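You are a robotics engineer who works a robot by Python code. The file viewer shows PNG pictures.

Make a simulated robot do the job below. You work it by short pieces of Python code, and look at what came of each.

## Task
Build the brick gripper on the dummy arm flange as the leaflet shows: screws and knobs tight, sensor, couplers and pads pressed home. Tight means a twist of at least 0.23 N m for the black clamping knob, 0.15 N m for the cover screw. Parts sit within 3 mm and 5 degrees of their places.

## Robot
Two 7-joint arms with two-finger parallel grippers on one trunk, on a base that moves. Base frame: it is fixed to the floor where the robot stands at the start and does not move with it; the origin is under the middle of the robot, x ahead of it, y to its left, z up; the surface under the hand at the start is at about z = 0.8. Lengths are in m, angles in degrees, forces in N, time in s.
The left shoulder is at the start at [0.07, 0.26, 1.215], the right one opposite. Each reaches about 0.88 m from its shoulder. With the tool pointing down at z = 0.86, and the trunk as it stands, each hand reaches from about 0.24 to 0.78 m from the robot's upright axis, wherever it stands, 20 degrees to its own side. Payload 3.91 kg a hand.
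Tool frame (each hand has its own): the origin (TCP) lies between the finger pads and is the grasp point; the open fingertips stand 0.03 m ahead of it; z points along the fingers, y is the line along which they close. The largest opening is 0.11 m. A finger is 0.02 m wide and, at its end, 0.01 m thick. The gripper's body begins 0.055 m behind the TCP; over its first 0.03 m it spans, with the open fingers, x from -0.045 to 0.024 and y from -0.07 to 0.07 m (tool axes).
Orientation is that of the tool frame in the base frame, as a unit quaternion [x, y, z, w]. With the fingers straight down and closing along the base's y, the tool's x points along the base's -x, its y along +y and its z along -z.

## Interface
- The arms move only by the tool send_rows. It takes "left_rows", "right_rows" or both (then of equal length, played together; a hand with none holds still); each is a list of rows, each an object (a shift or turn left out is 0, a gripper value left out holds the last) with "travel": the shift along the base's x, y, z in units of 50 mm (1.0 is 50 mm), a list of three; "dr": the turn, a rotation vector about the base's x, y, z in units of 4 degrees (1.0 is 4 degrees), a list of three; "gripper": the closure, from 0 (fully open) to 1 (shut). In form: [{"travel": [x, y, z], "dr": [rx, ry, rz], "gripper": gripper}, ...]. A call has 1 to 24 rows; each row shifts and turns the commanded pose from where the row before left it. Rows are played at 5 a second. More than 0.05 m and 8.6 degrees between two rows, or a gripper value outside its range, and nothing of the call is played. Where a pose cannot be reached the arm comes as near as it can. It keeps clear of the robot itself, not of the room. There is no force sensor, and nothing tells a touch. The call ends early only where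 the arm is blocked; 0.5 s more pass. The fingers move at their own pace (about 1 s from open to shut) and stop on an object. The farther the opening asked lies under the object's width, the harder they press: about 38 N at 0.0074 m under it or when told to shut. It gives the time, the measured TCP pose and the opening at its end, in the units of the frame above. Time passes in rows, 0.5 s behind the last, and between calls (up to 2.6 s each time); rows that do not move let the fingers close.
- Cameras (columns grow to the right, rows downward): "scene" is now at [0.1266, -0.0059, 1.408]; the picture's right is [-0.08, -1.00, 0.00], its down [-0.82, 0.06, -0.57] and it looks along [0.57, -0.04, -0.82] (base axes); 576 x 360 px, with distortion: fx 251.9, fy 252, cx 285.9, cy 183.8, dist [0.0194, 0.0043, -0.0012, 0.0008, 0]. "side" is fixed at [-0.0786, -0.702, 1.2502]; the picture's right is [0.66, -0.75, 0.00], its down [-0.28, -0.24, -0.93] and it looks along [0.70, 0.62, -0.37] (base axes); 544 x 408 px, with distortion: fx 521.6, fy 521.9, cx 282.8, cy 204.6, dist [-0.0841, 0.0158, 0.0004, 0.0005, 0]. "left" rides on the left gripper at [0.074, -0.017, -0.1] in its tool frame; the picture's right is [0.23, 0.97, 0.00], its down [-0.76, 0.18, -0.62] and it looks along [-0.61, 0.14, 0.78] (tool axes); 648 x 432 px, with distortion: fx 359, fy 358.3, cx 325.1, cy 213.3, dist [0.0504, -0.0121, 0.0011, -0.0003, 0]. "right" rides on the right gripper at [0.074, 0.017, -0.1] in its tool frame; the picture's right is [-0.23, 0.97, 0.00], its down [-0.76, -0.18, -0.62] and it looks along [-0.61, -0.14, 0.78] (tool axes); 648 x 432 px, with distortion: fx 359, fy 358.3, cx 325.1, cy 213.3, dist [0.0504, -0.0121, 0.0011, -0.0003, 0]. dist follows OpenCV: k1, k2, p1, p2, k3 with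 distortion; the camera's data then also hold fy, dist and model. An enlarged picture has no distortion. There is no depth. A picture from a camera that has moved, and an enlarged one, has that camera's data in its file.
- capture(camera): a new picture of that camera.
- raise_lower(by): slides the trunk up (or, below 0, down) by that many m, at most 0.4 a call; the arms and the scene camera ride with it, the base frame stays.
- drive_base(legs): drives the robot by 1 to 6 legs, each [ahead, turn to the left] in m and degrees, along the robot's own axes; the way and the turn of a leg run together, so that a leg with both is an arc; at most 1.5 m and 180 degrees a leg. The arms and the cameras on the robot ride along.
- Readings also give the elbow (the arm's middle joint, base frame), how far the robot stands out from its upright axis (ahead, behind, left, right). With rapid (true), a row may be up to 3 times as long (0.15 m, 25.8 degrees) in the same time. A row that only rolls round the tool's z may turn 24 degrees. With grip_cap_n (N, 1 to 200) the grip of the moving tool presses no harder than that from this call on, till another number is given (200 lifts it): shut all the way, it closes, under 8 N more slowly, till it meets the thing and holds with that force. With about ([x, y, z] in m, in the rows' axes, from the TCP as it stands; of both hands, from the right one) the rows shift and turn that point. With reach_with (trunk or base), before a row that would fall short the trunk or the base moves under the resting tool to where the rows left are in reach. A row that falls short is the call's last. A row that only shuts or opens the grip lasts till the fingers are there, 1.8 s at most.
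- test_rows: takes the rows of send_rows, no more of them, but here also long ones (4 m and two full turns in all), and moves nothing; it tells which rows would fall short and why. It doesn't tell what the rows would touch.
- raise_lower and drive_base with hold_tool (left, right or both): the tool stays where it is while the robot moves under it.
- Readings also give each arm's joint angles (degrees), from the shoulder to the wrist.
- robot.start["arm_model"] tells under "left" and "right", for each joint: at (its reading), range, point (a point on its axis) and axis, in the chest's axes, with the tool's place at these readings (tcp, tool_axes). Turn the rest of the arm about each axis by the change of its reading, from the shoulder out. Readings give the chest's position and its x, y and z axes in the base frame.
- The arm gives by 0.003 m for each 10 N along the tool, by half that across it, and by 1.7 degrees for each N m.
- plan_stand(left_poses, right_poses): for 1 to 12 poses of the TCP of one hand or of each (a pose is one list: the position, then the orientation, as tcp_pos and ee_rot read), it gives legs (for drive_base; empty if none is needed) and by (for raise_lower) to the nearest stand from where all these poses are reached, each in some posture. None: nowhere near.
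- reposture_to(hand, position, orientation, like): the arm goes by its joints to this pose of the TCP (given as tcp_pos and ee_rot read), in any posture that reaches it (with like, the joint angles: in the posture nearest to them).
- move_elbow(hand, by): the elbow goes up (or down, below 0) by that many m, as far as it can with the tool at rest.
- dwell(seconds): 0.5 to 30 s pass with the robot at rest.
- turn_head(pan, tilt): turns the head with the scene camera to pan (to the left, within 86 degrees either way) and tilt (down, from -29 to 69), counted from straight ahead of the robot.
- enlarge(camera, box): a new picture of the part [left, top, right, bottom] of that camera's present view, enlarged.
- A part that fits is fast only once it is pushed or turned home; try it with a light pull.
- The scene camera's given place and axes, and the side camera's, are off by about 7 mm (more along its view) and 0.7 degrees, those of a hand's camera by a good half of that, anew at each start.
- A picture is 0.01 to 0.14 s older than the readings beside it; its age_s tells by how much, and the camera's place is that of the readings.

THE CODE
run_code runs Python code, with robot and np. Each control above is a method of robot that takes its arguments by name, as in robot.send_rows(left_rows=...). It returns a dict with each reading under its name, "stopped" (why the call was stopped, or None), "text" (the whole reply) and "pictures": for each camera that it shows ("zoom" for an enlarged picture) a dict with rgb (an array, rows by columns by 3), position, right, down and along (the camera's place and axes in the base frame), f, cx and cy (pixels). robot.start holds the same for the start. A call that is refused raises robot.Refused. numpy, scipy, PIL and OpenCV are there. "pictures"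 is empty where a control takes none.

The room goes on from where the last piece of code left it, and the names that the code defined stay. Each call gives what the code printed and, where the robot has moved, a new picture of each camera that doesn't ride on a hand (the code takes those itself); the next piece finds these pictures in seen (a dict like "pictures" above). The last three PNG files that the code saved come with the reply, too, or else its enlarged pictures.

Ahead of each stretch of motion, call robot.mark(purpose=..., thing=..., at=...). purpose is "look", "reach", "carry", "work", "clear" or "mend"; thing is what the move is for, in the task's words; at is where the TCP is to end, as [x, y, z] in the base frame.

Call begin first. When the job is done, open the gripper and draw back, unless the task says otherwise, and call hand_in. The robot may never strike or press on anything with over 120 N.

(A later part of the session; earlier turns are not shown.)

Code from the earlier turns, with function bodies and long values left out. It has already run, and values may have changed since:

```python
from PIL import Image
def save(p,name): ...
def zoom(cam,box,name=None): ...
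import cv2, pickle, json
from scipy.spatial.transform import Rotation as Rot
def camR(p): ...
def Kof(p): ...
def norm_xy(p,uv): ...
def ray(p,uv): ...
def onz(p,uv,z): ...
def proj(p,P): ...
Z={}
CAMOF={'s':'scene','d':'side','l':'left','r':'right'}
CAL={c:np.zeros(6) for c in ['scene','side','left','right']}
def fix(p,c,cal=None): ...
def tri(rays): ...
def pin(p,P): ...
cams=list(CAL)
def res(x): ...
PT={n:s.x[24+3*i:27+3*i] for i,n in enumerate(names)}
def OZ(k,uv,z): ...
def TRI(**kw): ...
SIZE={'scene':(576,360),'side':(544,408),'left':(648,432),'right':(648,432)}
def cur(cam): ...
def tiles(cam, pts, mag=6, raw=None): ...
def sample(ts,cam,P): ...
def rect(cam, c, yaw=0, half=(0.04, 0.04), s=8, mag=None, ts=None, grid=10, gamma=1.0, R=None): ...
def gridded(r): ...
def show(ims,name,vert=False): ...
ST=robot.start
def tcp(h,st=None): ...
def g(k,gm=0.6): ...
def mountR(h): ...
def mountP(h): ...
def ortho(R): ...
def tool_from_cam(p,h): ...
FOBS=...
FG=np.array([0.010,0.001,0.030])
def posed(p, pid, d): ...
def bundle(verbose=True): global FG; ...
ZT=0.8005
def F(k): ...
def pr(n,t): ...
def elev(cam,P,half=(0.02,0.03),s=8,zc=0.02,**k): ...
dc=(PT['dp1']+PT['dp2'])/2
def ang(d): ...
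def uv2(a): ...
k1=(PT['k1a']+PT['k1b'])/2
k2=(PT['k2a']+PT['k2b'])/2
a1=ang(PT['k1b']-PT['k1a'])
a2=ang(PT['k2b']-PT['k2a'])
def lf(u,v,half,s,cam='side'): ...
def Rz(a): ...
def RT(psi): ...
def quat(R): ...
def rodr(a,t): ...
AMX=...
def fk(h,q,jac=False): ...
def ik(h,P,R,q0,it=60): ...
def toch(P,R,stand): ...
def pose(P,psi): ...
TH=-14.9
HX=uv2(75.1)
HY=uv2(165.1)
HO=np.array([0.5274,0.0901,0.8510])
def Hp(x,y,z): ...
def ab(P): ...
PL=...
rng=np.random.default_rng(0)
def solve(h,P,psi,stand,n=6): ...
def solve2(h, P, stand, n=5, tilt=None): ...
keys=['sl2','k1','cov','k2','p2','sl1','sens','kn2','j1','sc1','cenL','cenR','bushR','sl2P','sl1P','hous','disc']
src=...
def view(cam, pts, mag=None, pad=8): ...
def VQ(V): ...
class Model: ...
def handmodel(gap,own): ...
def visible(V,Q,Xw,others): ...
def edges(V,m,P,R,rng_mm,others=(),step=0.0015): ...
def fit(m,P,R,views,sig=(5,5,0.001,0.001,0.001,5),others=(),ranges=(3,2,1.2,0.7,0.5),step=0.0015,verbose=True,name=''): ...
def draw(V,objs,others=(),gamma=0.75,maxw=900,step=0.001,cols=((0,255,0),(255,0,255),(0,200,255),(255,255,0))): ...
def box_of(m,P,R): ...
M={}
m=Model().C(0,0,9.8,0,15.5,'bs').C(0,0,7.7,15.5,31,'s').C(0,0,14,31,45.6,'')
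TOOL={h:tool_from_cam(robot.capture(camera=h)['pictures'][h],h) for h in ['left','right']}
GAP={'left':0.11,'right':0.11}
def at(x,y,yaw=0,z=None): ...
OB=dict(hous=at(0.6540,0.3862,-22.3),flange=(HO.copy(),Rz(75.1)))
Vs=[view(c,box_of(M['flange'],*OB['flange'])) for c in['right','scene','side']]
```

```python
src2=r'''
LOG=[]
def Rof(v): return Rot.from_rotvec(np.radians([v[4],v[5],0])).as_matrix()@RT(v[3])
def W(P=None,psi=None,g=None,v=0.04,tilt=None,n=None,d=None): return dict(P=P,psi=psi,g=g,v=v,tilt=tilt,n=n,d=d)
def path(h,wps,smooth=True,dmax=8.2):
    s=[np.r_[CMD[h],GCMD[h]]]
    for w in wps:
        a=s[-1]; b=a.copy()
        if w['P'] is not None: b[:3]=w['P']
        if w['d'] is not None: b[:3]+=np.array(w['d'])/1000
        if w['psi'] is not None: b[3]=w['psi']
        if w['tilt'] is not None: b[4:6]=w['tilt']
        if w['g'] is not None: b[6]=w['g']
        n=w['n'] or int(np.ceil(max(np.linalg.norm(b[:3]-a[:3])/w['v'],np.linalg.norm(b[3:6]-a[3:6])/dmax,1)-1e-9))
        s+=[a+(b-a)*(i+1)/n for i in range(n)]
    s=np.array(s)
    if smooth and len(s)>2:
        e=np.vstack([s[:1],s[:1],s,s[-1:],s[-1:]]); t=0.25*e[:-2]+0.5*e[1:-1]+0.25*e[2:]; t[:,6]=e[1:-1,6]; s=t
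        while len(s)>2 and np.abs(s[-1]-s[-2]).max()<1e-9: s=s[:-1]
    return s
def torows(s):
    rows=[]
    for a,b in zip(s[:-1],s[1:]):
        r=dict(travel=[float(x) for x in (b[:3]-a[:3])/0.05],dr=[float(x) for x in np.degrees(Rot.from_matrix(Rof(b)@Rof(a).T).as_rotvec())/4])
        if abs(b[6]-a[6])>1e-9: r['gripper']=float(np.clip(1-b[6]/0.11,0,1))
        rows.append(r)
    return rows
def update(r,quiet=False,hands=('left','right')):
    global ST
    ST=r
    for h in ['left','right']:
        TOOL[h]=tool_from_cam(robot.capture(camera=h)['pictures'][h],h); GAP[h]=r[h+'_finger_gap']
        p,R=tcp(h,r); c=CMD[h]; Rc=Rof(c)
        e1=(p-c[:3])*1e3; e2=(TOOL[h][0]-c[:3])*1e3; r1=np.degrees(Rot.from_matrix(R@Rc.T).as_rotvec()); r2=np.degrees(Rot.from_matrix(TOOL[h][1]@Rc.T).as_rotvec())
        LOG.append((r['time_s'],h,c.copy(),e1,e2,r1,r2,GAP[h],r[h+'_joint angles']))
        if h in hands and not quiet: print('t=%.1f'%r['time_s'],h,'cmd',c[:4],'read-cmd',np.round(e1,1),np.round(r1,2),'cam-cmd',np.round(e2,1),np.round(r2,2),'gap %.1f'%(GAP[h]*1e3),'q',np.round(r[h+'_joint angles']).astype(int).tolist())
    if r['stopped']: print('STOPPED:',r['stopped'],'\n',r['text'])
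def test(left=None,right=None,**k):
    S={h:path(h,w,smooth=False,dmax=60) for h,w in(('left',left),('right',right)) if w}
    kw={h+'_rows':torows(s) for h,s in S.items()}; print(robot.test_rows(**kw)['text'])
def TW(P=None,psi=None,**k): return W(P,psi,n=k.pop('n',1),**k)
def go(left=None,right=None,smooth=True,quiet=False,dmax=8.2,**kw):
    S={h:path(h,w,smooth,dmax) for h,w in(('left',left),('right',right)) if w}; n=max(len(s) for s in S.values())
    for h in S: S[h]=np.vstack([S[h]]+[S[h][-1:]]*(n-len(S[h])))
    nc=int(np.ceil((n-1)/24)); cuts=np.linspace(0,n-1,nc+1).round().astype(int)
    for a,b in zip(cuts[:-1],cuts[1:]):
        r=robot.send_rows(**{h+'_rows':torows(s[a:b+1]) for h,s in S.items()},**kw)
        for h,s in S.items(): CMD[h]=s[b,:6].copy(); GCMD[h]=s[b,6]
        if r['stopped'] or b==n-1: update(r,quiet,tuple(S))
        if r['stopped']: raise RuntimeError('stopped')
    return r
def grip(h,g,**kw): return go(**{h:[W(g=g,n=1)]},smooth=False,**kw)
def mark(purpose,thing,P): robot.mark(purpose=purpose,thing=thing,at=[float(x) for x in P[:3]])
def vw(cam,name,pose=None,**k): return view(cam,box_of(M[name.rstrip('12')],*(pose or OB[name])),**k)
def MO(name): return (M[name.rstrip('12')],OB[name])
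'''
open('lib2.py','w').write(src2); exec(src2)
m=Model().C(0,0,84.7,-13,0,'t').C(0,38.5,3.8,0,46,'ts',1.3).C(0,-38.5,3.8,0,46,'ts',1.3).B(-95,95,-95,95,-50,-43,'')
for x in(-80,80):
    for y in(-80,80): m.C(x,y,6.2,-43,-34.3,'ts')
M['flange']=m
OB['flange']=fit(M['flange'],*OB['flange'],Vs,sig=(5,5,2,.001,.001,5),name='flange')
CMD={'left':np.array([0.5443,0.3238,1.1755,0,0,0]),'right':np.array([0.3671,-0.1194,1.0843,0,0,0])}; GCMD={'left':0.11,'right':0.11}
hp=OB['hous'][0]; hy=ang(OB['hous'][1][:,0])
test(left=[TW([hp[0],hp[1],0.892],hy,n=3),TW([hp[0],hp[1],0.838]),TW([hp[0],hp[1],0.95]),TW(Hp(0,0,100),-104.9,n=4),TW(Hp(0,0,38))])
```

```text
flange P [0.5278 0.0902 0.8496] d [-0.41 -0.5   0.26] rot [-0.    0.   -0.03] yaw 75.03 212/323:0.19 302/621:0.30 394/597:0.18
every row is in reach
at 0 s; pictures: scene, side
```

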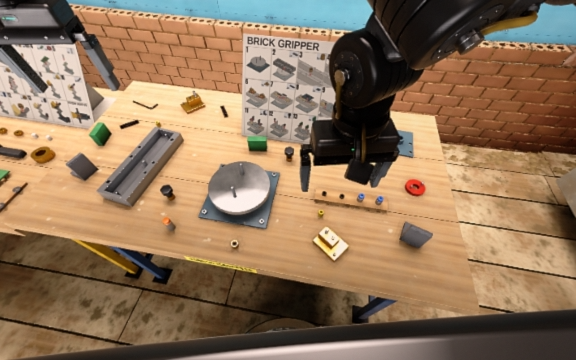

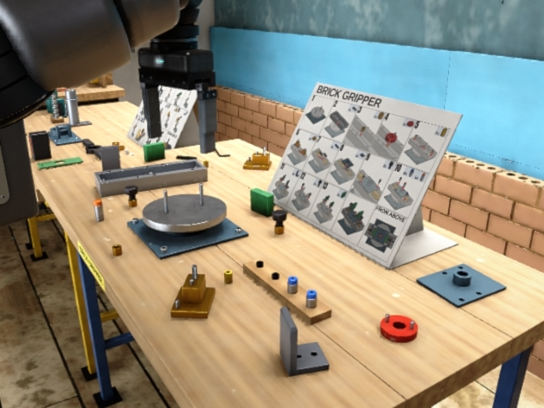

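```python
ZT=0.8000
sl1c=PT['st1']+uv2(-141.4)*0.020
OB.update(bush=at(0.3724,0.1019),sleeve1=at(*PT['y1'][:2]),sleeve2=at(*PT['y2'][:2]),disc=at(dc[0],dc[1],13.2),slide1=at(sl1c[0],sl1c[1],-141),slide2=at(0.9388,0.2817,122),
 link1=at(k1[0],k1[1],a1),link2=at(k2[0],k2[1],a2),cover=at(0.694,-0.4296,-19.5),screw1=at(*PT['sc1'][:2],0,ZT+0.013),screw2=at(*PT['sc2'][:2],0,ZT+0.013),
 coupler1=at(*PT['co1'][:2],0,ZT+0.013),coupler2=at(*PT['co2'][:2],0,ZT+0.013),sensor=at(0.4351,0.2701),jaw1=at(0.3444,-0.3395,-33.6),jaw2=at(0.6332,0.5436,60.2),
 pad1=at(0.703,0.0395,-5.2),pad2=at(0.7828,0.5524,82),knob1=at(0.6497,-0.0587,25),knob2=at(0.5306,0.2877,15))
CAMS=dict(bush='sd',sleeve1='sdr',sleeve2='sdl',disc='sdr',slide1='sdr',slide2='sdl',link1='sl',link2='sl',cover='sd',screw1='sdr',screw2='sdr',coupler1='sdr',coupler2='sd',sensor='sd',jaw1='sdr',jaw2='sdl',pad1='sdl',pad2='sdl',knob1='sd',knob2='sd')
ims=[]
def thumb(im,w=215):
    k=w/max(im.shape[:2]); im=cv2.resize(im,None,fx=k,fy=k,interpolation=cv2.INTER_AREA); return np.pad(im,((0,w-im.shape[0]),(0,w-im.shape[1]),(0,0)))
for n,cs in CAMS.items():
    Vs=[vw(CAMOF[c],n,mag=6,pad=4) for c in cs]; rnd=n.rstrip('12') in('bush','sleeve','screw','coupler','sensor')
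    OB[n]=fit(*MO(n)[:1],*OB[n],Vs,sig=(3,3,0.5,.001,.001,.001 if rnd else 8),others=[MO('hous')],name=n,step=0.001,ranges=(2,1.2,0.7,0.5))
    ims+=[thumb(draw(V,[MO(n)],maxw=215,step=0.002)) for V in Vs[:2]]
def sheet(ims,name,nc=6):
    ims=ims+[np.zeros_like(ims[0])]*(-len(ims)%nc); Image.fromarray(np.vstack([np.hstack(ims[i:i+nc]) for i in range(0,len(ims),nc)])).save(name)
sheet(ims[:18],'a.png'); sheet(ims[18:],'b.png')
```

```text
bush P [0.3726 0.1027 0.8003] d [0.2  0.75 0.3 ] rot [-0. -0. -0.] yaw -0.00 91/153:0.19 91/154:0.21
sleeve1 P [ 0.4422 -0.1279  0.8007] d [-0.26 -0.29  0.74] rot [ 0. -0.  0.] yaw 0.00 70/126:0.24 112/126:0.08 125/126:0.12
sleeve2 P [0.8401 0.3882 0.8002] d [0.65 0.36 0.18] rot [-0.  0.  0.] yaw 0.00 26/119:0.48 48/107:0.32 119/126:0.16
disc P [ 0.5088 -0.4155  0.8005] d [0.75 0.12 0.48] rot [ 0.  -0.   0.1] yaw 13.30 60/95:0.20 226/409:0.25 187/300:0.20
slide1 P [ 0.3571 -0.139   0.801 ] d [-0.09  0.3   1.03] rot [ 0.    0.   -0.54] yaw -141.54 403/738:0.26 354/722:0.30 342/491:0.13
slide2 P [0.9415 0.2824 0.7995] d [ 2.68  0.71 -0.51] rot [-0.   -0.    1.57] yaw 123.57 278/679:0.43 363/700:0.29 125/308:0.33
link1 P [0.8989 0.1631 0.8023] d [-1.19  0.86  2.25] rot [ 0.   -0.   -0.33] yaw 18.35 157/294:0.22 278/291:0.09
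link2 P [0.8511 0.4903 0.8014] d [-0.29  0.41  1.36] rot [ 0.   -0.   -0.16] yaw -62.04 156/293:0.22 197/295:0.06
cover P [ 0.695  -0.4291  0.8   ] d [ 0.99  0.48 -0.04] rot [-0.   -0.   -0.07] yaw -19.57 9/12:0.04 771/952:0.07
screw1 P [ 0.5011 -0.1459  0.8134] d [ 0.28 -0.36  0.37] rot [ 0.  0. -0.] yaw -0.00 53/80:0.17 28/80:0.47 67/80:0.19
screw2 P [ 0.4876 -0.1942  0.8136] d [-0.25 -0.47  0.56] rot [ 0.  0. -0.] yaw -0.00 50/80:0.25 53/79:0.16
coupler1 P [ 0.4746 -0.2422  0.8143] d [-0.38  0.08  1.26] rot [ 0.  0. -0.] yaw -0.00 103/131:0.10 94/130:0.16
coupler2 P [ 0.4625 -0.2898  0.8137] d [0.32 0.3  0.72] rot [0. 0. 0.] yaw 0.00 5/22:0.57 103/130:0.10
sensor P [0.4361 0.2723 0.8003] d [1.04 2.17 0.28] rot [-0. -0. -0.] yaw -0.00 143/209:0.13 163/208:0.07
jaw1 P [ 0.3441 -0.3398  0.8007] d [-0.34 -0.27  0.69] rot [ 0.  -0.  -0.2] yaw -33.80 229/593:0.39 456/673:0.14 492/616:0.13
jaw2 P [0.6336 0.5437 0.7998] d [ 0.4   0.1  -0.22] rot [0.   0.   0.59] yaw 60.79 55/552:0.88 232/461:0.30 415/491:0.08
pad1 P [0.703 0.04  0.8  ] d [-0.03  0.54 -0.02] rot [ 0.    0.   -0.39] yaw -5.59 145/379:0.37 216/377:0.17 152/378:0.22
pad2 P [0.7834 0.5527 0.8004] d [0.65 0.28 0.38] rot [-0.  -0.   0.1] yaw 82.10 133/378:0.76 220/377:0.20 181/352:0.25
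knob1 P [ 0.6496 -0.0587  0.8003] d [-0.14 -0.04  0.33] rot [ 0.    0.   -5.09] yaw 19.91 48/95:0.29 76/108:0.11
knob2 P [0.5328 0.2908 0.8001] d [2.17 3.07 0.13] rot [ 0.  -0.  -4.5] yaw 10.50 63/93:0.18 80/108:0.12
at 0 s; pictures: a.png, b.png
```

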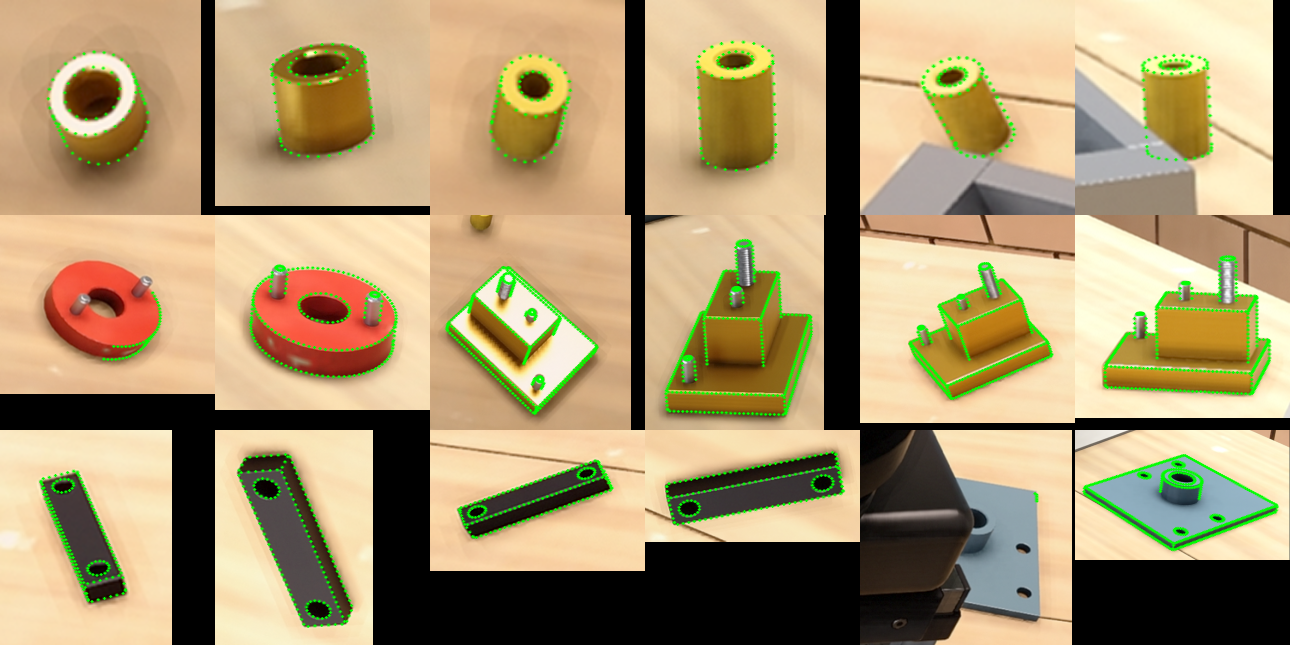

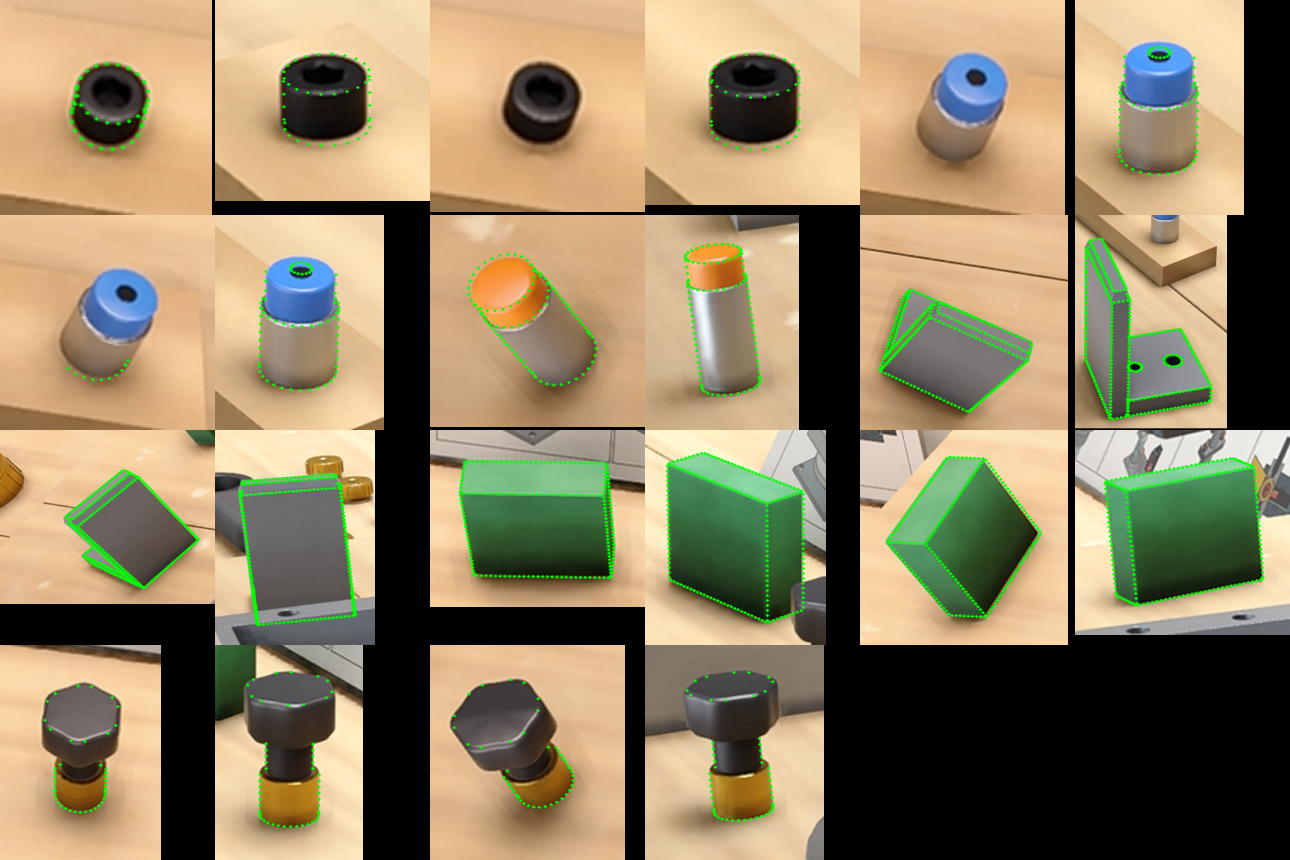

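```python
allp=np.vstack([box_of(M[n.rstrip('12')],*OB[n]) for n in OB])
def fullview(cam,mag=4):
    p=cur(cam); W_,H_=SIZE[cam]; uv=[(12,12),(W_-12,12),(12,H_*0.68),(W_-12,H_*0.68)]
    return view(cam,p['position']+ray(p,uv)*0.2,mag=mag,pad=10)
V0=dict(scene=view('scene',allp,mag=6),side=view('side',allp,mag=6),left=fullview('left',5),right=fullview('right',5))
OB0={k:(v[0].copy(),v[1].copy()) for k,v in OB.items()}
print({k:v['rgb'].shape for k,v in V0.items()})
mark('reach','housing',[hp[0],hp[1],0.838])
r=go(left=[W([hp[0],hp[1],0.96],hy),W([hp[0],hp[1],0.895],v=0.03)])
V1=fullview('left',4)
h1=fit(M['hous'],*OB['hous'],[V1],sig=(5,5,3,.001,.001,5),name='hous')
show([draw(V1,[MO('hous')],maxw=1200,step=0.002)],'a.png')
```

```text
{'scene': (1139, 2358, 3), 'side': (1545, 2659, 3), 'left': (1458, 3115, 3), 'right': (1458, 3115, 3)}
t=2.8 left cmd [  0.6546   0.3863   0.895  -22.2364] read-cmd [ 0.2 -0.5 -1. ] [-0.09  0.13 -0.02] cam-cmd [ 1.   1.7 -0.6] [0.04 0.22 0.02] gap 109.9 q [96, 26, -127, 51, -65, 25, 97]
hous P [0.6545 0.3877 0.8002] d [-0.08  1.33  0.48] rot [-0.   -0.   -0.21] yaw -22.44 465/466:0.12
at 3 s; pictures: scene, side, a.png
```

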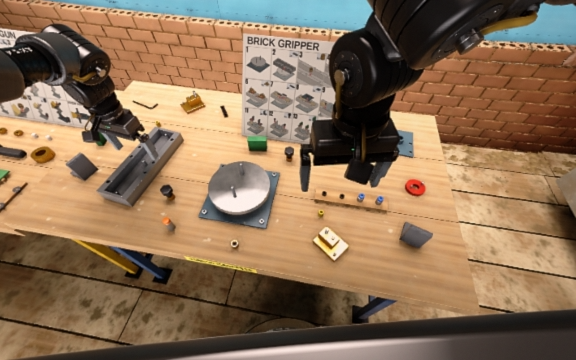

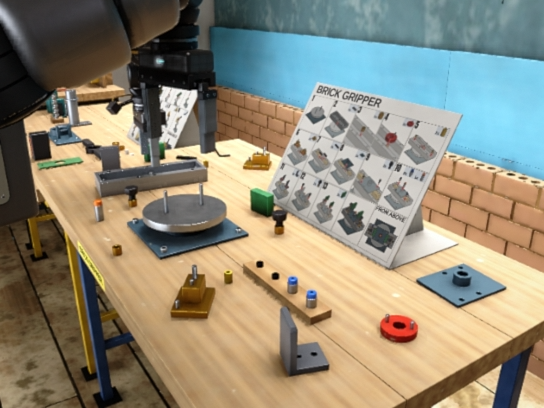

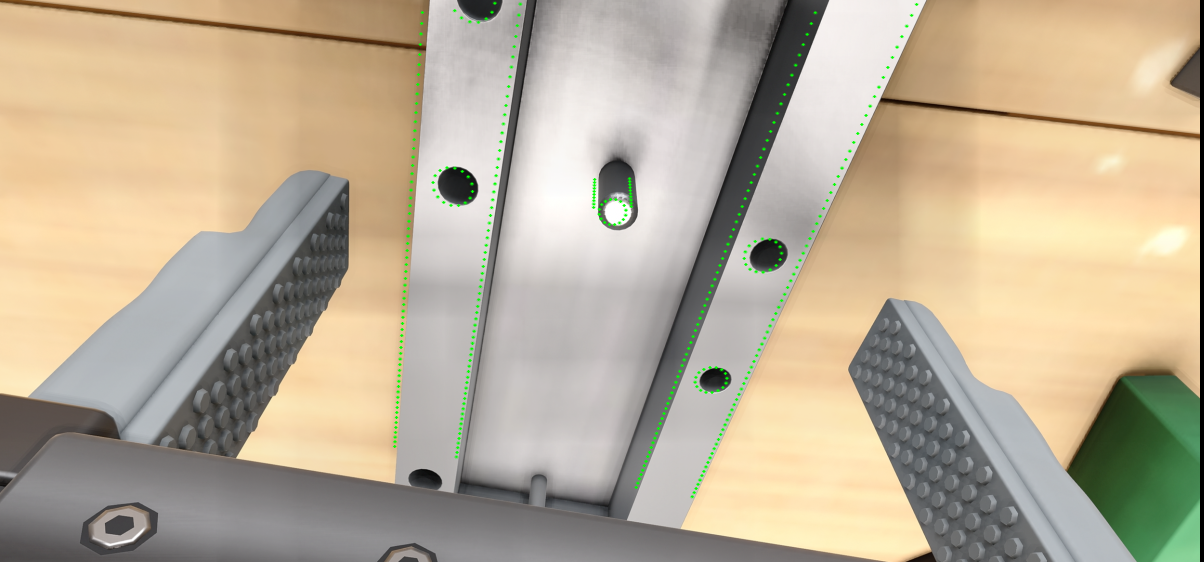

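```python
def aim(h,P,psi=None):
    # commanded pose that puts the tool (as its own camera sees it) at P / yaw psi
    Pc=CMD[h][:3]+np.array(P)-TOOL[h][0]
    if psi is None: return Pc,CMD[h][3]
    cy=ang(-TOOL[h][1][:,0]); return Pc,psi+((CMD[h][3]-cy+180)%360-180)
def near(a,ref,per=360): return a+per*np.round((ref-a)/per)
VL=[('left',V1)]
P,psi=aim('left',h1[0]+[0,0,0.038],ang(h1[1][:,0]))
go(left=[W(P,psi,v=0.025)])
grip('left',0.0)
V2=fullview('left',4)
h2=fit(M['hous'],*h1,[V2],sig=(5,5,3,1,1,5),name='hous')
def inhand(h,pose): return (TOOL[h][1].T@(pose[0]-TOOL[h][0]),TOOL[h][1].T@pose[1])
def held(h,ih): return (TOOL[h][0]+TOOL[h][1]@ih[0],TOOL[h][1]@ih[1])
IH=inhand('left',h2); print(IH)
show([draw(V2,[(M['hous'],h2)],maxw=1200,step=0.002)],'a.png')
```

```text
t=4.4 left cmd [  0.6535   0.386    0.8388 -22.4656] read-cmd [ 0.7 -1.5 -1.7] [-0.09  0.13  0.21] cam-cmd [ 1.4 -0.1  2. ] [-0.05  0.21  0.24] gap 109.9 q [89, 24, -127, 46, -61, 24, 97]
t=5.6 left cmd [  0.6535   0.386    0.8388 -22.4656] read-cmd [ 0.6 -1.8 -1.6] [-0.09  0.13 -0.02] cam-cmd [0.7 0.2 0.3] [-0.06  0.01  0.04] gap 95.2 q [89, 24, -127, 46, -61, 24, 96]
hous P [0.6546 0.3861 0.801 ] d [ 0.09 -1.55  0.78] rot [-0.47 -0.09 -0.29] yaw -22.73 293/305:0.08
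(array([-0.0004,  0.0001,  0.0381]), array([[-1.    , -0.0055,  0.0044],
       [-0.0054,  1.    ,  0.006 ],
       [-0.0044,  0.006 , -1.    ]]))
at 6 s; pictures: scene, side, a.png
```

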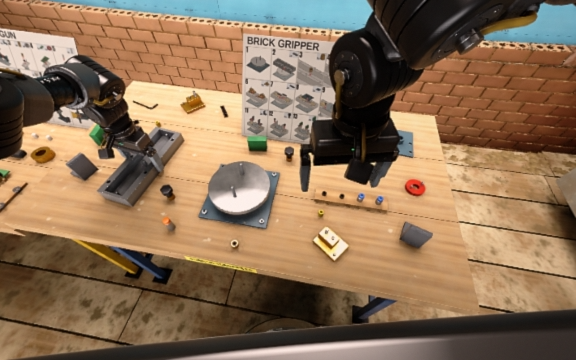

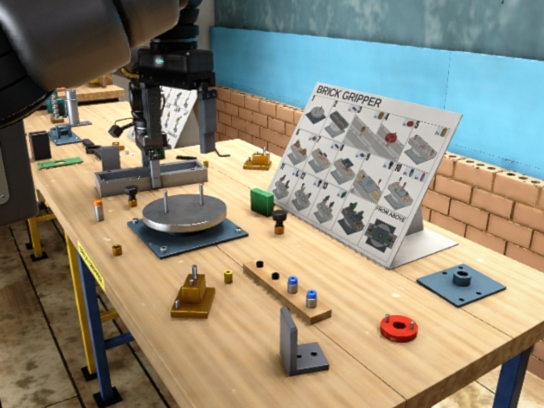

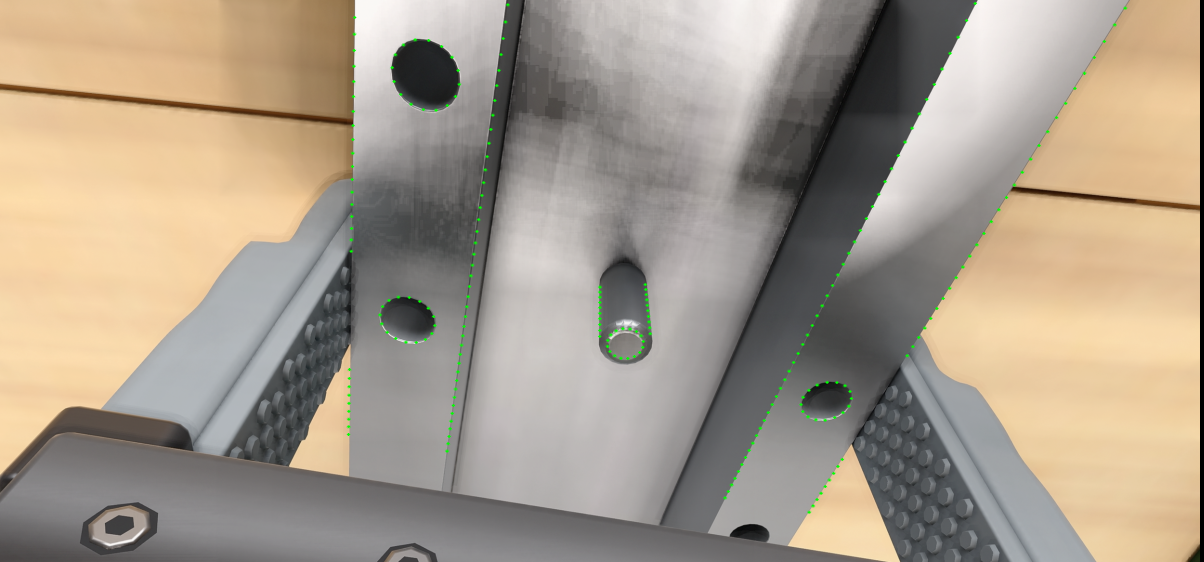

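```python
src3=r'''
def stamp(V):
    if V['cam'] in('left','right'): V['read']=tcp(V['cam']); V['cmd']=CMD[V['cam']].copy(); V['gap']=GAP[V['cam']]
    return V
def toolV(V,pd=None):
    return tool_from_cam(posed(V,V['cam']+'0',V['pd'] if pd is None else pd),V['cam'])
def fingermodel(gap):
    m=Model(); g=gap*500+FG[1]*1e3; w=FG[0]*1e3; z=FG[2]*1e3
    for sg in(1,-1): m.S((-w+1.5,sg*g,z),(w-1.5,sg*g,z)).S((w,sg*(g+0.8),z),(w,sg*(g+3),z))
    return m
GV=[]   # (view, [instance names])
INST={} # name -> dict(m, pose, sig, pose0)
def inst(name,m,pose,sig): INST[name]=dict(m=m,pose=(pose[0].copy(),pose[1].copy()),sig=np.r_[np.array(sig[:3])/1e3,np.radians(sig[3:])],p0=(pose[0].copy(),pose[1].copy()),x=np.zeros(6),table=False)
EXTRA=[]
def gbundle(ranges=(2.5,1.5,0.8,0.6),verbose=True):
    global FG,ZT
    names=sorted({n for V,ns in GV for n in ns}); iv=28; io=iv+6*len(GV); N=io+6*len(names); ix={n:io+6*i for i,n in enumerate(names)}
    x=np.concatenate([CAL[c] for c in cams]+[FG,[ZT]]+[V['pd'] for V,_ in GV]+[INST[n]['x'] for n in names])
    def ipose(n,d): p=INST[n]['p0']; return p[0]+d[:3],Rot.from_rotvec(d[3:]).as_matrix()@p[1]
    def store():
        global FG,ZT
        for i,c in enumerate(cams): CAL[c]=x[6*i:6*i+6].copy()
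        FG=x[24:27].copy(); ZT=float(x[27])
        for i,(V,_) in enumerate(GV): V['pd']=x[iv+6*i:iv+6*i+6].copy()
        for n in names: INST[n]['x']=x[ix[n]:ix[n]+6].copy(); INST[n]['pose']=ipose(n,INST[n]['x'])
    R6=lambda i:list(range(i,i+6))
    for rg in ranges:
        B=[]; info=[]
        for i,(V,ns) in enumerate(GV):
            c=V['cam']; ic=6*cams.index(c); V0_={k:V[k] for k in('position','right','down','along','f','cx','cy')}
            for n in ns:
                e=edges(V,INST[n]['m'],*INST[n]['pose'],rg,[(INST[k]['m'],INST[k]['pose']) for k in ns if k!=n and k in('hous','flange','housF')],step=0.003 if n.startswith(('hous','flange','cover')) else 0.0015)
                if e is None or len(e['X'])<15: continue
                s=np.hypot(0.12,0.5/e['ppm'])*np.sqrt(max(len(e['X'])/15,1))
                def f(y,e=e,n=n,c=c,V0_=V0_,s=s):
                    Q=fix(posed(V0_,c+'0',y[6:12]),c,y[:6]); P,R=ipose(n,y[12:]); return ((pin(Q,e['X']@R.T+P)-e['m'])*e['n']).sum(1)/e['ppm']/s
                B.append((R6(ic)+R6(iv+6*i)+R6(ix[n]),f,(e['w'],rg*0.35/s))); info.append((i,c,n,s,len(B)-1))
            if c in('left','right'):
                def f(y,V=V):
                    P,R=toolV(V,y); return np.r_[y[:3]/0.0009,y[3:]/np.radians(0.15),(P-V['read'][0])/0.0009,Rot.from_matrix(R@V['read'][1].T).as_rotvec()/np.radians(0.12)]
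                B.append((R6(iv+6*i),f,None))
            else: B.append((R6(iv+6*i),lambda y,s=V.get('psig',(1e-5,1e-3)):np.r_[y[:3]/s[0],y[3:]/np.radians(s[1])],None))
        for k,pid,(sx,sy),gap,uv in FOBS:
            if k[0] in 'lr':
                h=CAMOF[k[0]]
                def f(y,k=k,h=h,sx=sx,sy=sy,gap=gap,uv=uv):
                    tp,tR=tool_from_cam(Z[k],h); return (pin(fix(Z[k],h,y[:6]),tp+tR@np.array([sx*y[6],sy*(gap/2+y[7]),y[8]]))[0]-uv)/2.5
                B.append((R6(6*cams.index(h))+[24,25,26],f,None))
        for i,c in enumerate(cams):
            s=(0.007,np.radians(0.6)) if c in('scene','side') else (0.003,np.radians(0.35)); B.append((R6(6*i),lambda y,s=s:np.r_[y[:3]/s[0],y[3:]/s[1]],None))
        B.append(([24,25,26,27],lambda y:(y-[0.010,0.001,0.030,0.8])/[0.001,0.001,0.0003,0.005],None))
        for n in names:
            B.append((R6(ix[n]),lambda y,n=n:y/INST[n]['sig'],None))
            if INST[n]['table'] is not False: B.append(([ix[n]+2,27],lambda y,n=n:np.array([(INST[n]['p0'][0][2]+y[0]-y[1]-INST[n]['table'])/0.00025]),None))
        for i,n,fn in EXTRA:
            B.append((R6(iv+6*i)+R6(ix[n]),lambda y,i=i,n=n,fn=fn:fn(toolV(GV[i][0],y[:6]),ipose(n,y[6:])),None))
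        for it in range(2):
            H=np.zeros((N,N)); g=np.zeros(N)
            for idx,f,rb in B:
                y=x[idx]; r=f(y); J=np.array([(f(y+np.eye(len(y))[k]*1e-5)-r)/1e-5 for k in range(len(y))]).T
                w=np.ones(len(r)) if rb is None else rb[0]/(1+(r/rb[1])**2)
                H[np.ix_(idx,idx)]+=J.T@(J*w[:,None]); g[idx]+=J.T@(w*r)
            x=x-np.linalg.solve(H,g)
        store()
    C=np.sqrt(np.diag(np.linalg.inv(H)))
    if verbose:
        for i,c in enumerate(cams): print(c,np.round(CAL[c][:3]*1e3,2),np.round(np.degrees(CAL[c][3:]),2),'+-',np.round(C[6*i:6*i+3]*1e3,2),np.round(np.degrees(C[6*i+3:6*i+6]),2))
        print('FG',FG*1e3,'ZT %.4f +- %.4f'%(ZT,C[27]))
        for i,(V,_) in enumerate(GV):
            s=' '.join('%s:%.2f'%(n,np.median(np.abs(B[b][1](x[B[b][0]])))*sg) for j,c,n,sg,b in info if j==i)
            ex=''
            if 'cmd' in V: P,R=toolV(V); ex='true-cmd %s %s'%(np.round((P-V['cmd'][:3])*1e3,1),np.round(np.degrees(Rot.from_matrix(R@Rof(V['cmd']).T).as_rotvec()),2))
            print(i,V['cam'],np.round(V['pd'][:3]*1e3,1),np.round(np.degrees(V['pd'][3:]),2),ex,s if verbose>1 else '')
'''
open('lib3.py','w').write(src3); exec(src3)
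for n in OB0:
    rnd=n.rstrip('12') in('bush','sleeve','screw','coupler','sensor')
    inst(n,M[n.rstrip('12')],OB0[n],(5,5,5,.01,.01,.01 if rnd else 5))
    if n.rstrip('12') not in('flange','screw','coupler'): INST[n]['table']=0.0
for h in['left','right']:
    V0[h]['read']=tcp(h,robot.start); V0[h]['cmd']=np.array([0.5443,0.3238,1.1755,0,0,0]) if h=='left' else np.array([0.3671,-0.1194,1.0843,0,0,0])
l1=[l for l in LOG if l[1]=='left'][0]
V1['cmd']=l1[2]; V1['read']=(l1[2][:3]+l1[3]/1e3,Rot.from_rotvec(np.radians(l1[5])).as_matrix()@Rof(l1[2])); stamp(V2)
use=[n for n in OB0 if not n.startswith('knob')]
inst('housG',M['hous'],h2,(5,5,5,.02,.02,5)); INST['housG']['table']=0.0
GV[:]=[(V0[c],use) for c in cams]+[(V1,['hous','pad2']),(V2,['housG'])]
def gripped(T,O):
    p=T[1].T@(O[0]-T[0]); R=T[1].T@O[1]; return np.array([p[1]/0.0001,R[1,0]/np.radians(0.05),R[1,2]/np.radians(0.15)])
EXTRA[:]=[(5,'housG',gripped)]
import time; t0=time.time(); gbundle(verbose=2); print(time.time()-t0)
```

```text
scene [  1.08  -2.1  -12.57] [ 0.39  0.08 -0.05] +- [0.65 0.6  0.77] [0.04 0.04 0.05]
side [ 1.62 -0.48 -2.2 ] [-0.16  0.39 -0.29] +- [1.11 0.66 0.76] [0.02 0.05 0.03]
left [-4.37  1.14  3.86] [-0.18  0.06 -0.26] +- [0.22 0.3  0.69] [0.08 0.08 0.05]
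right [-0.33  2.9  -4.12] [-0.29  0.13  0.05] +- [0.31 0.35 0.75] [0.1  0.1  0.07]
FG [ 9.8145  0.9863 30.0324] ZT 0.8001 +- 0.0007
0 scene [-0. -0.  0.] [-0. -0. -0.]  hous:0.17 flange:0.38 bush:0.22 sleeve1:0.14 sleeve2:0.17 disc:0.08 slide1:0.21 slide2:0.38 link1:0.17 link2:0.29 screw1:0.17 sensor:0.17 jaw1:0.35 jaw2:0.39 pad1:0.32 pad2:0.30
1 side [-0. -0.  0.] [-0. -0. -0.]  hous:0.13 flange:0.18 bush:0.17 sleeve1:0.09 sleeve2:0.19 disc:0.17 slide1:0.38 slide2:0.37 link1:0.59 link2:0.14 cover:0.07 screw1:0.13 screw2:0.11 coupler1:0.13 coupler2:0.09 sensor:0.08 jaw1:0.23 jaw2:0.30 pad1:0.21 pad2:0.18
2 left [-0.6 -1.1 -0.3] [-0.03  0.01 -0.14] true-cmd [-0.1  0.4 -0.3] [-0.02  0.02 -0.04] hous:0.10 flange:0.19 sleeve2:0.07 slide2:0.23 link1:0.11 link2:0.23 jaw2:0.10 pad1:0.26 pad2:0.23
3 right [ 0.3  0.4 -0.2] [ 0.05  0.04 -0.03] true-cmd [0.1 0.2 0.1] [ 0.03  0.05 -0.03] flange:0.21 sleeve1:0.06 disc:0.10 slide1:0.12 cover:0.09 screw1:0.14 screw2:0.14 coupler1:0.15 coupler2:0.07 jaw1:0.20
4 left [-0.4 -0.9 -0.3] [-0.06 -0.07  0.05] true-cmd [ 0.6  0.7 -0.9] [-0.02  0.15  0.07] hous:0.13 pad2:0.09
5 left [-0.1 -1.  -1. ] [-0.11  0.11 -0.04] true-cmd [ 0.7 -0.8 -0.7] [-0.16  0.12  0.01] housG:0.10
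8.994726419448853
at 6 s; pictures: none, as the robot has not moved
```

```python
src4=r'''
def joint(views,fixed,free,ranges=(3,1.8,1.0,0.6,0.5),verbose=True,occl=(),extra=None):
    # fixed: [(m,pose)], free: [(m,pose,sig)]; also fits each view's small pose error
    views=[V for V in views if V is not None]; nv=len(views); N=6*(nv+len(free)); x=np.zeros(N)
    for i,V in enumerate(views): x[6*i:6*i+6]=V['pd']
    def fp(j,d): p=free[j][1]; return p[0]+d[:3],Rot.from_rotvec(d[3:]).as_matrix()@p[1]
    R6=lambda i:list(range(i,i+6))
    for rg in ranges:
        objs=list(fixed)+[(free[j][0],fp(j,x[6*(nv+j):6*(nv+j)+6])) for j in range(len(free))]; B=[]; info=[]
        for i,V in enumerate(views):
            c=V['cam']; V0_={k:V[k] for k in('position','right','down','along','f','cx','cy')}
            for k,(m,po) in enumerate(objs):
                big=np.ptp(m.bbox(),axis=0).max()>0.1
                e=edges(V,m,*po,rg,[o for kk,o in enumerate(objs) if kk!=k]+list(occl),step=0.0025 if big else 0.001)
                if e is None or len(e['X'])<10: continue
                s=np.hypot(0.1,0.5/e['ppm'])*np.sqrt(max(len(e['X'])/15,1)); j=k-len(fixed)
                def f(y,e=e,c=c,V0_=V0_,s=s,j=j,po=po):
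                    Q=fix(posed(V0_,c+'0',y[:6]),c); P,R=po if j<0 else fp(j,y[6:]); return ((pin(Q,e['X']@R.T+P)-e['m'])*e['n']).sum(1)/e['ppm']/s
                B.append((R6(6*i)+([] if j<0 else R6(6*(nv+j))),f,(e['w'],rg*0.35/s))); info.append((i,k,s,len(B)-1,e['N']))
            if c in('left','right'):
                def f(y,V=V):
                    P,R=toolV(V,y); return np.r_[y[:3]/0.001,y[3:]/np.radians(0.15),(P-V['read'][0])/0.001,Rot.from_matrix(R@V['read'][1].T).as_rotvec()/np.radians(0.12)]
                B.append((R6(6*i),f,None))
            else: B.append((R6(6*i),lambda y,s=V.get('psig',PS[c]):np.r_[y[:3]/s[0],y[3:]/np.radians(s[1])],None))
        for j,(m,po,sig) in enumerate(free):
            sg=np.r_[np.array(sig[:3])/1e3,np.radians(sig[3:])]; B.append((R6(6*(nv+j)),lambda y,sg=sg:y/sg,None))
        for i,j,fn in (extra or []): B.append((R6(6*i)+R6(6*(nv+j)),lambda y,i=i,j=j,fn=fn:fn(toolV(views[i],y[:6]),fp(j,y[6:])),None))
        for it in range(3):
            H=np.zeros((N,N)); g=np.zeros(N)
            for idx,f,rb in B:
                y=x[idx]; r=f(y); J=np.array([(f(y+np.eye(len(y))[k]*1e-5)-r)/1e-5 for k in range(len(y))]).T
                w=np.ones(len(r)) if rb is None else rb[0]/(1+(r/rb[1])**2)
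                H[np.ix_(idx,idx)]+=J.T@(J*w[:,None]); g[idx]+=J.T@(w*r)
            x=x-np.linalg.solve(H,g)
        for i,V in enumerate(views): V['pd']=x[6*i:6*i+6].copy()
    C=np.sqrt(np.diag(np.linalg.inv(H))); out=[fp(j,x[6*(nv+j):6*(nv+j)+6]) for j in range(len(free))]
    if verbose:
        for i,V in enumerate(views):
            ex=''
            if 'cmd' in V: P,R=toolV(V); ex='true-cmd %s %s'%(np.round((P-V['cmd'][:3])*1e3,1),np.round(np.degrees(Rot.from_matrix(R@Rof(V['cmd']).T).as_rotvec()),2))
            print(' ',V['cam'],np.round(V['pd'][:3]*1e3,1),ex,' '.join('#%d %d/%d:%.2f'%(k,(np.abs(B[b][1](x[B[b][0]]))*s<0.3).sum(),n,np.median(np.abs(B[b][1](x[B[b][0]])))*s) for ii,k,s,b,n in info if ii==i))
        for j,o in enumerate(out): print('  free',j,o[0],'+-',np.round(C[6*(nv+j):6*(nv+j)+3]*1e3,2),'inH',inH(o))
    return out
PS={'scene':(0.0007,0.04),'side':(0.0005,0.03)}
def inH(o,ref=None):
    P,R=ref or HF; r=R.T@o[1]; return np.round(R.T@(o[0]-P)*1e3,2),'yaw %.2f'%ang(r[:,0]),'lean',np.round(np.degrees(r[:2,2]),2)
def Hpose(x,y,z,yaw=0): return (HF[0]+HF[1]@np.array([x,y,z])/1e3,HF[1]@Rz(yaw))
def hview(h,mag=4): return stamp(fullview(h,mag))
def sview(cam,pts,mag=6,**k):
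    V=view(cam,pts,mag=mag,**k); return None if V is None else stamp(V)
def Hbox(x0,x1,y0,y1,z0,z1): return np.array([Hpose(x,y,z)[0] for x in(x0,x1) for y in(y0,y1) for z in(z0,z1)])
def toolfor(target,ih):
    R=target[1]@ih[1].T; return target[0]-R@ih[0],ang(-R[:,0])
'''
open('lib4.py','w').write(src4); exec(src4)
for n in OB0: OB[n]=INST[n]['pose']
HF=OB['flange']; print(HF[0],ang(HF[1][:,0]))
T=toolV(V2); hG=INST['housG']['pose']; IH=(T[1].T@(hG[0]-T[0]),T[1].T@hG[1]); print(IH)
P,psi=toolfor(Hpose(0,0,46+14,180),IH); print(P,psi)
mark('carry','housing',P-[0,0,0.06])
c=CMD['left'][:3].copy()
r=go(left=[W(d=[0,0,20],v=0.012),W(d=[0,0,85],v=0.03),W(P+[0,0,0.022],psi,v=0.03),W(P,v=0.012)],dmax=7)
Vh=hview('left'); bx=Hbox(-140,140,-90,90,-50,100)
Vs=[Vh,sview('scene',bx),sview('side',bx),sview('right',bx,mag=4)]
o=joint(Vs,[MO('flange')],[(M['hous'],held('left',IH),(5,5,5,3,3,3))])
show([draw(V,[(M['hous'],o[0]),MO('flange')],maxw=650,step=0.003) for V in Vs[:2]],'a.png')
show([draw(V,[(M['hous'],o[0]),MO('flange')],maxw=650,step=0.003) for V in Vs[2:]],'b.png')
```

```text
[0.5278 0.09   0.8499] 75.19648425121967
(array([-0.0003, -0.    ,  0.0379]), array([[-1.    , -0.0003,  0.0055],
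       [-0.0003,  1.    ,  0.0035],
       [-0.0055,  0.0034, -1.    ]]))
[0.5277 0.0901 0.9479] -104.78551451198197
t=11.0 left cmd [   0.5277    0.0901    0.9479 -104.7855] read-cmd [ 0.9 -0.5  0.3] [-0.28  0.36  0.15] cam-cmd [-0.5  0.2  1.4] [-0.3   0.3   0.23] gap 95.9 q [104, 10, -115, 95, -66, 13, 70]
  left [-0.5 -1.  -0.7] true-cmd [-1.  -0.7  0.7] [-0.28  0.37  0.17] #0 17/18:0.08 #1 196/202:0.07
  scene [-0.6 -0.2  0.2]  #0 73/172:0.37 #1 472/718:0.16
  side [-0.1  0.1 -0.2]  #0 187/281:0.20 #1 640/751:0.10
  right [ 0.4 -0.5  1.6] true-cmd [ 1.3  0.2 -0.9] [ 0.04  0.08 -0.03] #0 80/107:0.23 #1 162/184:0.05
  free 0 [0.5263 0.0891 0.9105] +- [0.12 0.13 0.13] inH (array([-1.28,  1.22, 60.53]), 'yaw -179.79', 'lean', array([ 0.47, -0.23]))
at 11 s; pictures: scene, side, a.png, b.png
```

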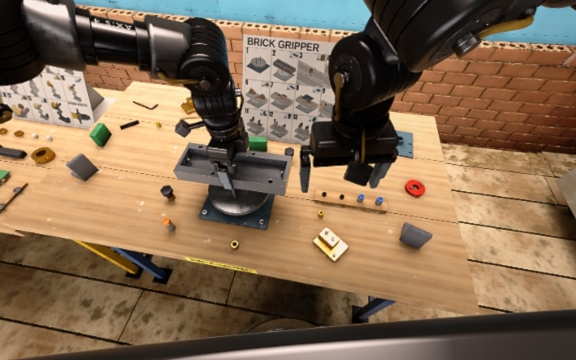

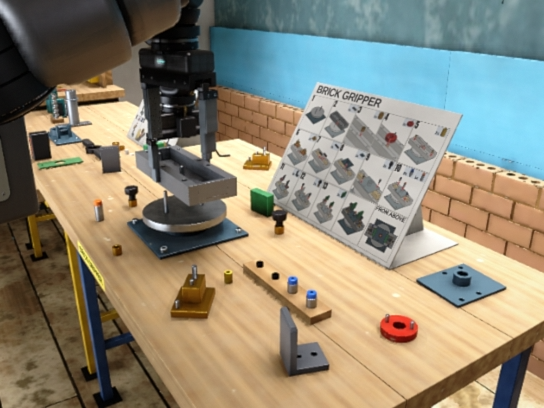

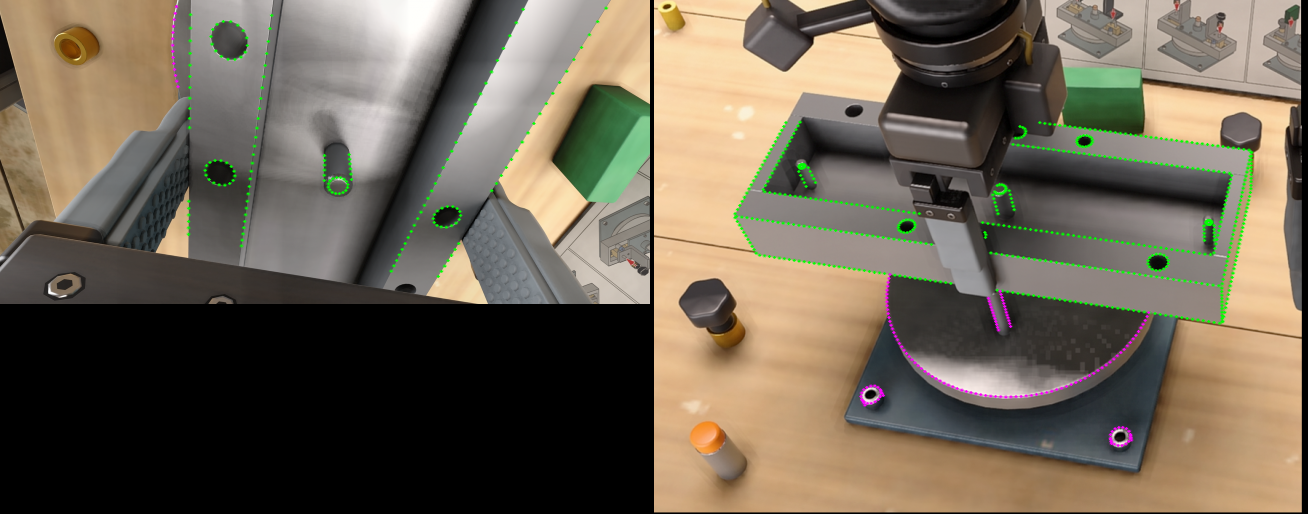

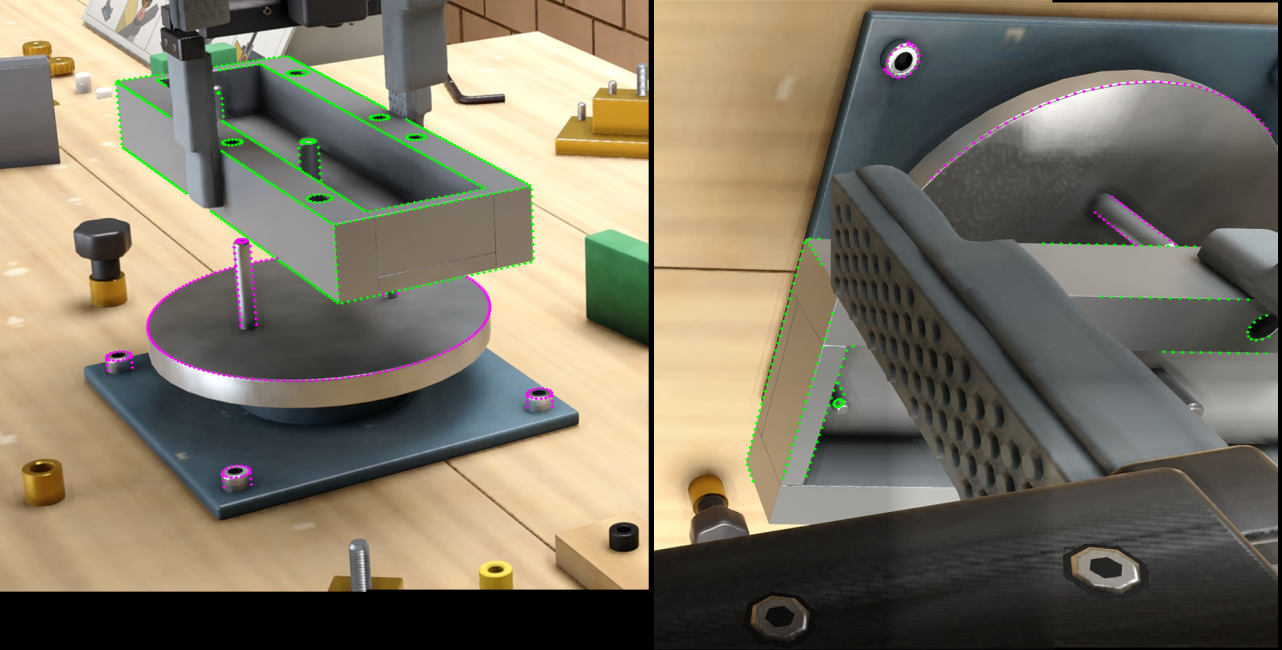

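```python
def corr(h,Vh,cur_,tgt,level=True,yaw=True):
    # new commanded pose that takes the held part from cur_ to tgt
    T=toolV(Vh); Rd=tgt[1]@cur_[1].T
    rv=np.degrees(Rot.from_matrix(Rd).as_rotvec())
    if not level: rv[:2]=0
    if not yaw: rv[2]=0
    Rd=Rot.from_rotvec(np.radians(rv)).as_matrix()
    Pn=tgt[0]+Rd@(T[0]-cur_[0])
    return dict(P=CMD[h][:3]+Pn-T[0],psi=CMD[h][3]+rv[2],tilt=CMD[h][4:6]+rv[:2])
k=corr('left',Vh,o[0],Hpose(0,0,48.5,180)); print(k)
go(left=[W(**k,v=0.006)])
Vh=hview('left'); Vs=[Vh,sview('scene',bx),sview('side',bx),sview('right',bx,mag=4)]
o=joint(Vs,[MO('flange')],[(M['hous'],Hpose(0,0,48.5,180),(5,5,5,3,3,3))])
```

```text
{'P': array([0.529 , 0.0908, 0.9359]), 'psi': np.float64(-104.99406191387389), 'tilt': array([ 0.3915, -0.338 ])}
t=12.1 left cmd [   0.529     0.0908    0.9359 -104.9941] read-cmd [-0.1 -0.9 -0.8] [-0.09  0.14 -0.12] cam-cmd [0.3 0.1 0.9] [-0.18  0.19  0.06] gap 95.9 q [103, 9, -116, 94, -66, 11, 69]
  left [-1.7 -1.4 -0.3] true-cmd [-1.4 -1.3  0.6] [-0.22  0.18 -0.08] #0 20/20:0.11 #1 197/205:0.08
  scene [-0.6 -0.4  0.3]  #0 50/156:0.43 #1 471/714:0.18
  side [-0.1  0.1 -0.2]  #0 162/239:0.19 #1 629/758:0.10
  right [ 0.3 -0.9  1.8] true-cmd [ 1.3 -0.3 -0.8] [ 0.07  0.09 -0.03] #0 74/98:0.19 #1 201/221:0.08
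  free 0 [0.5275 0.0896 0.8984] +- [0.12 0.13 0.14] inH (array([-0.49,  0.25, 48.47]), 'yaw 179.71', 'lean', array([-0.11,  0.06]))
at 12 s; pictures: scene, side, 574_zoom.png, 575_zoom.png, 576_zoom.png
```

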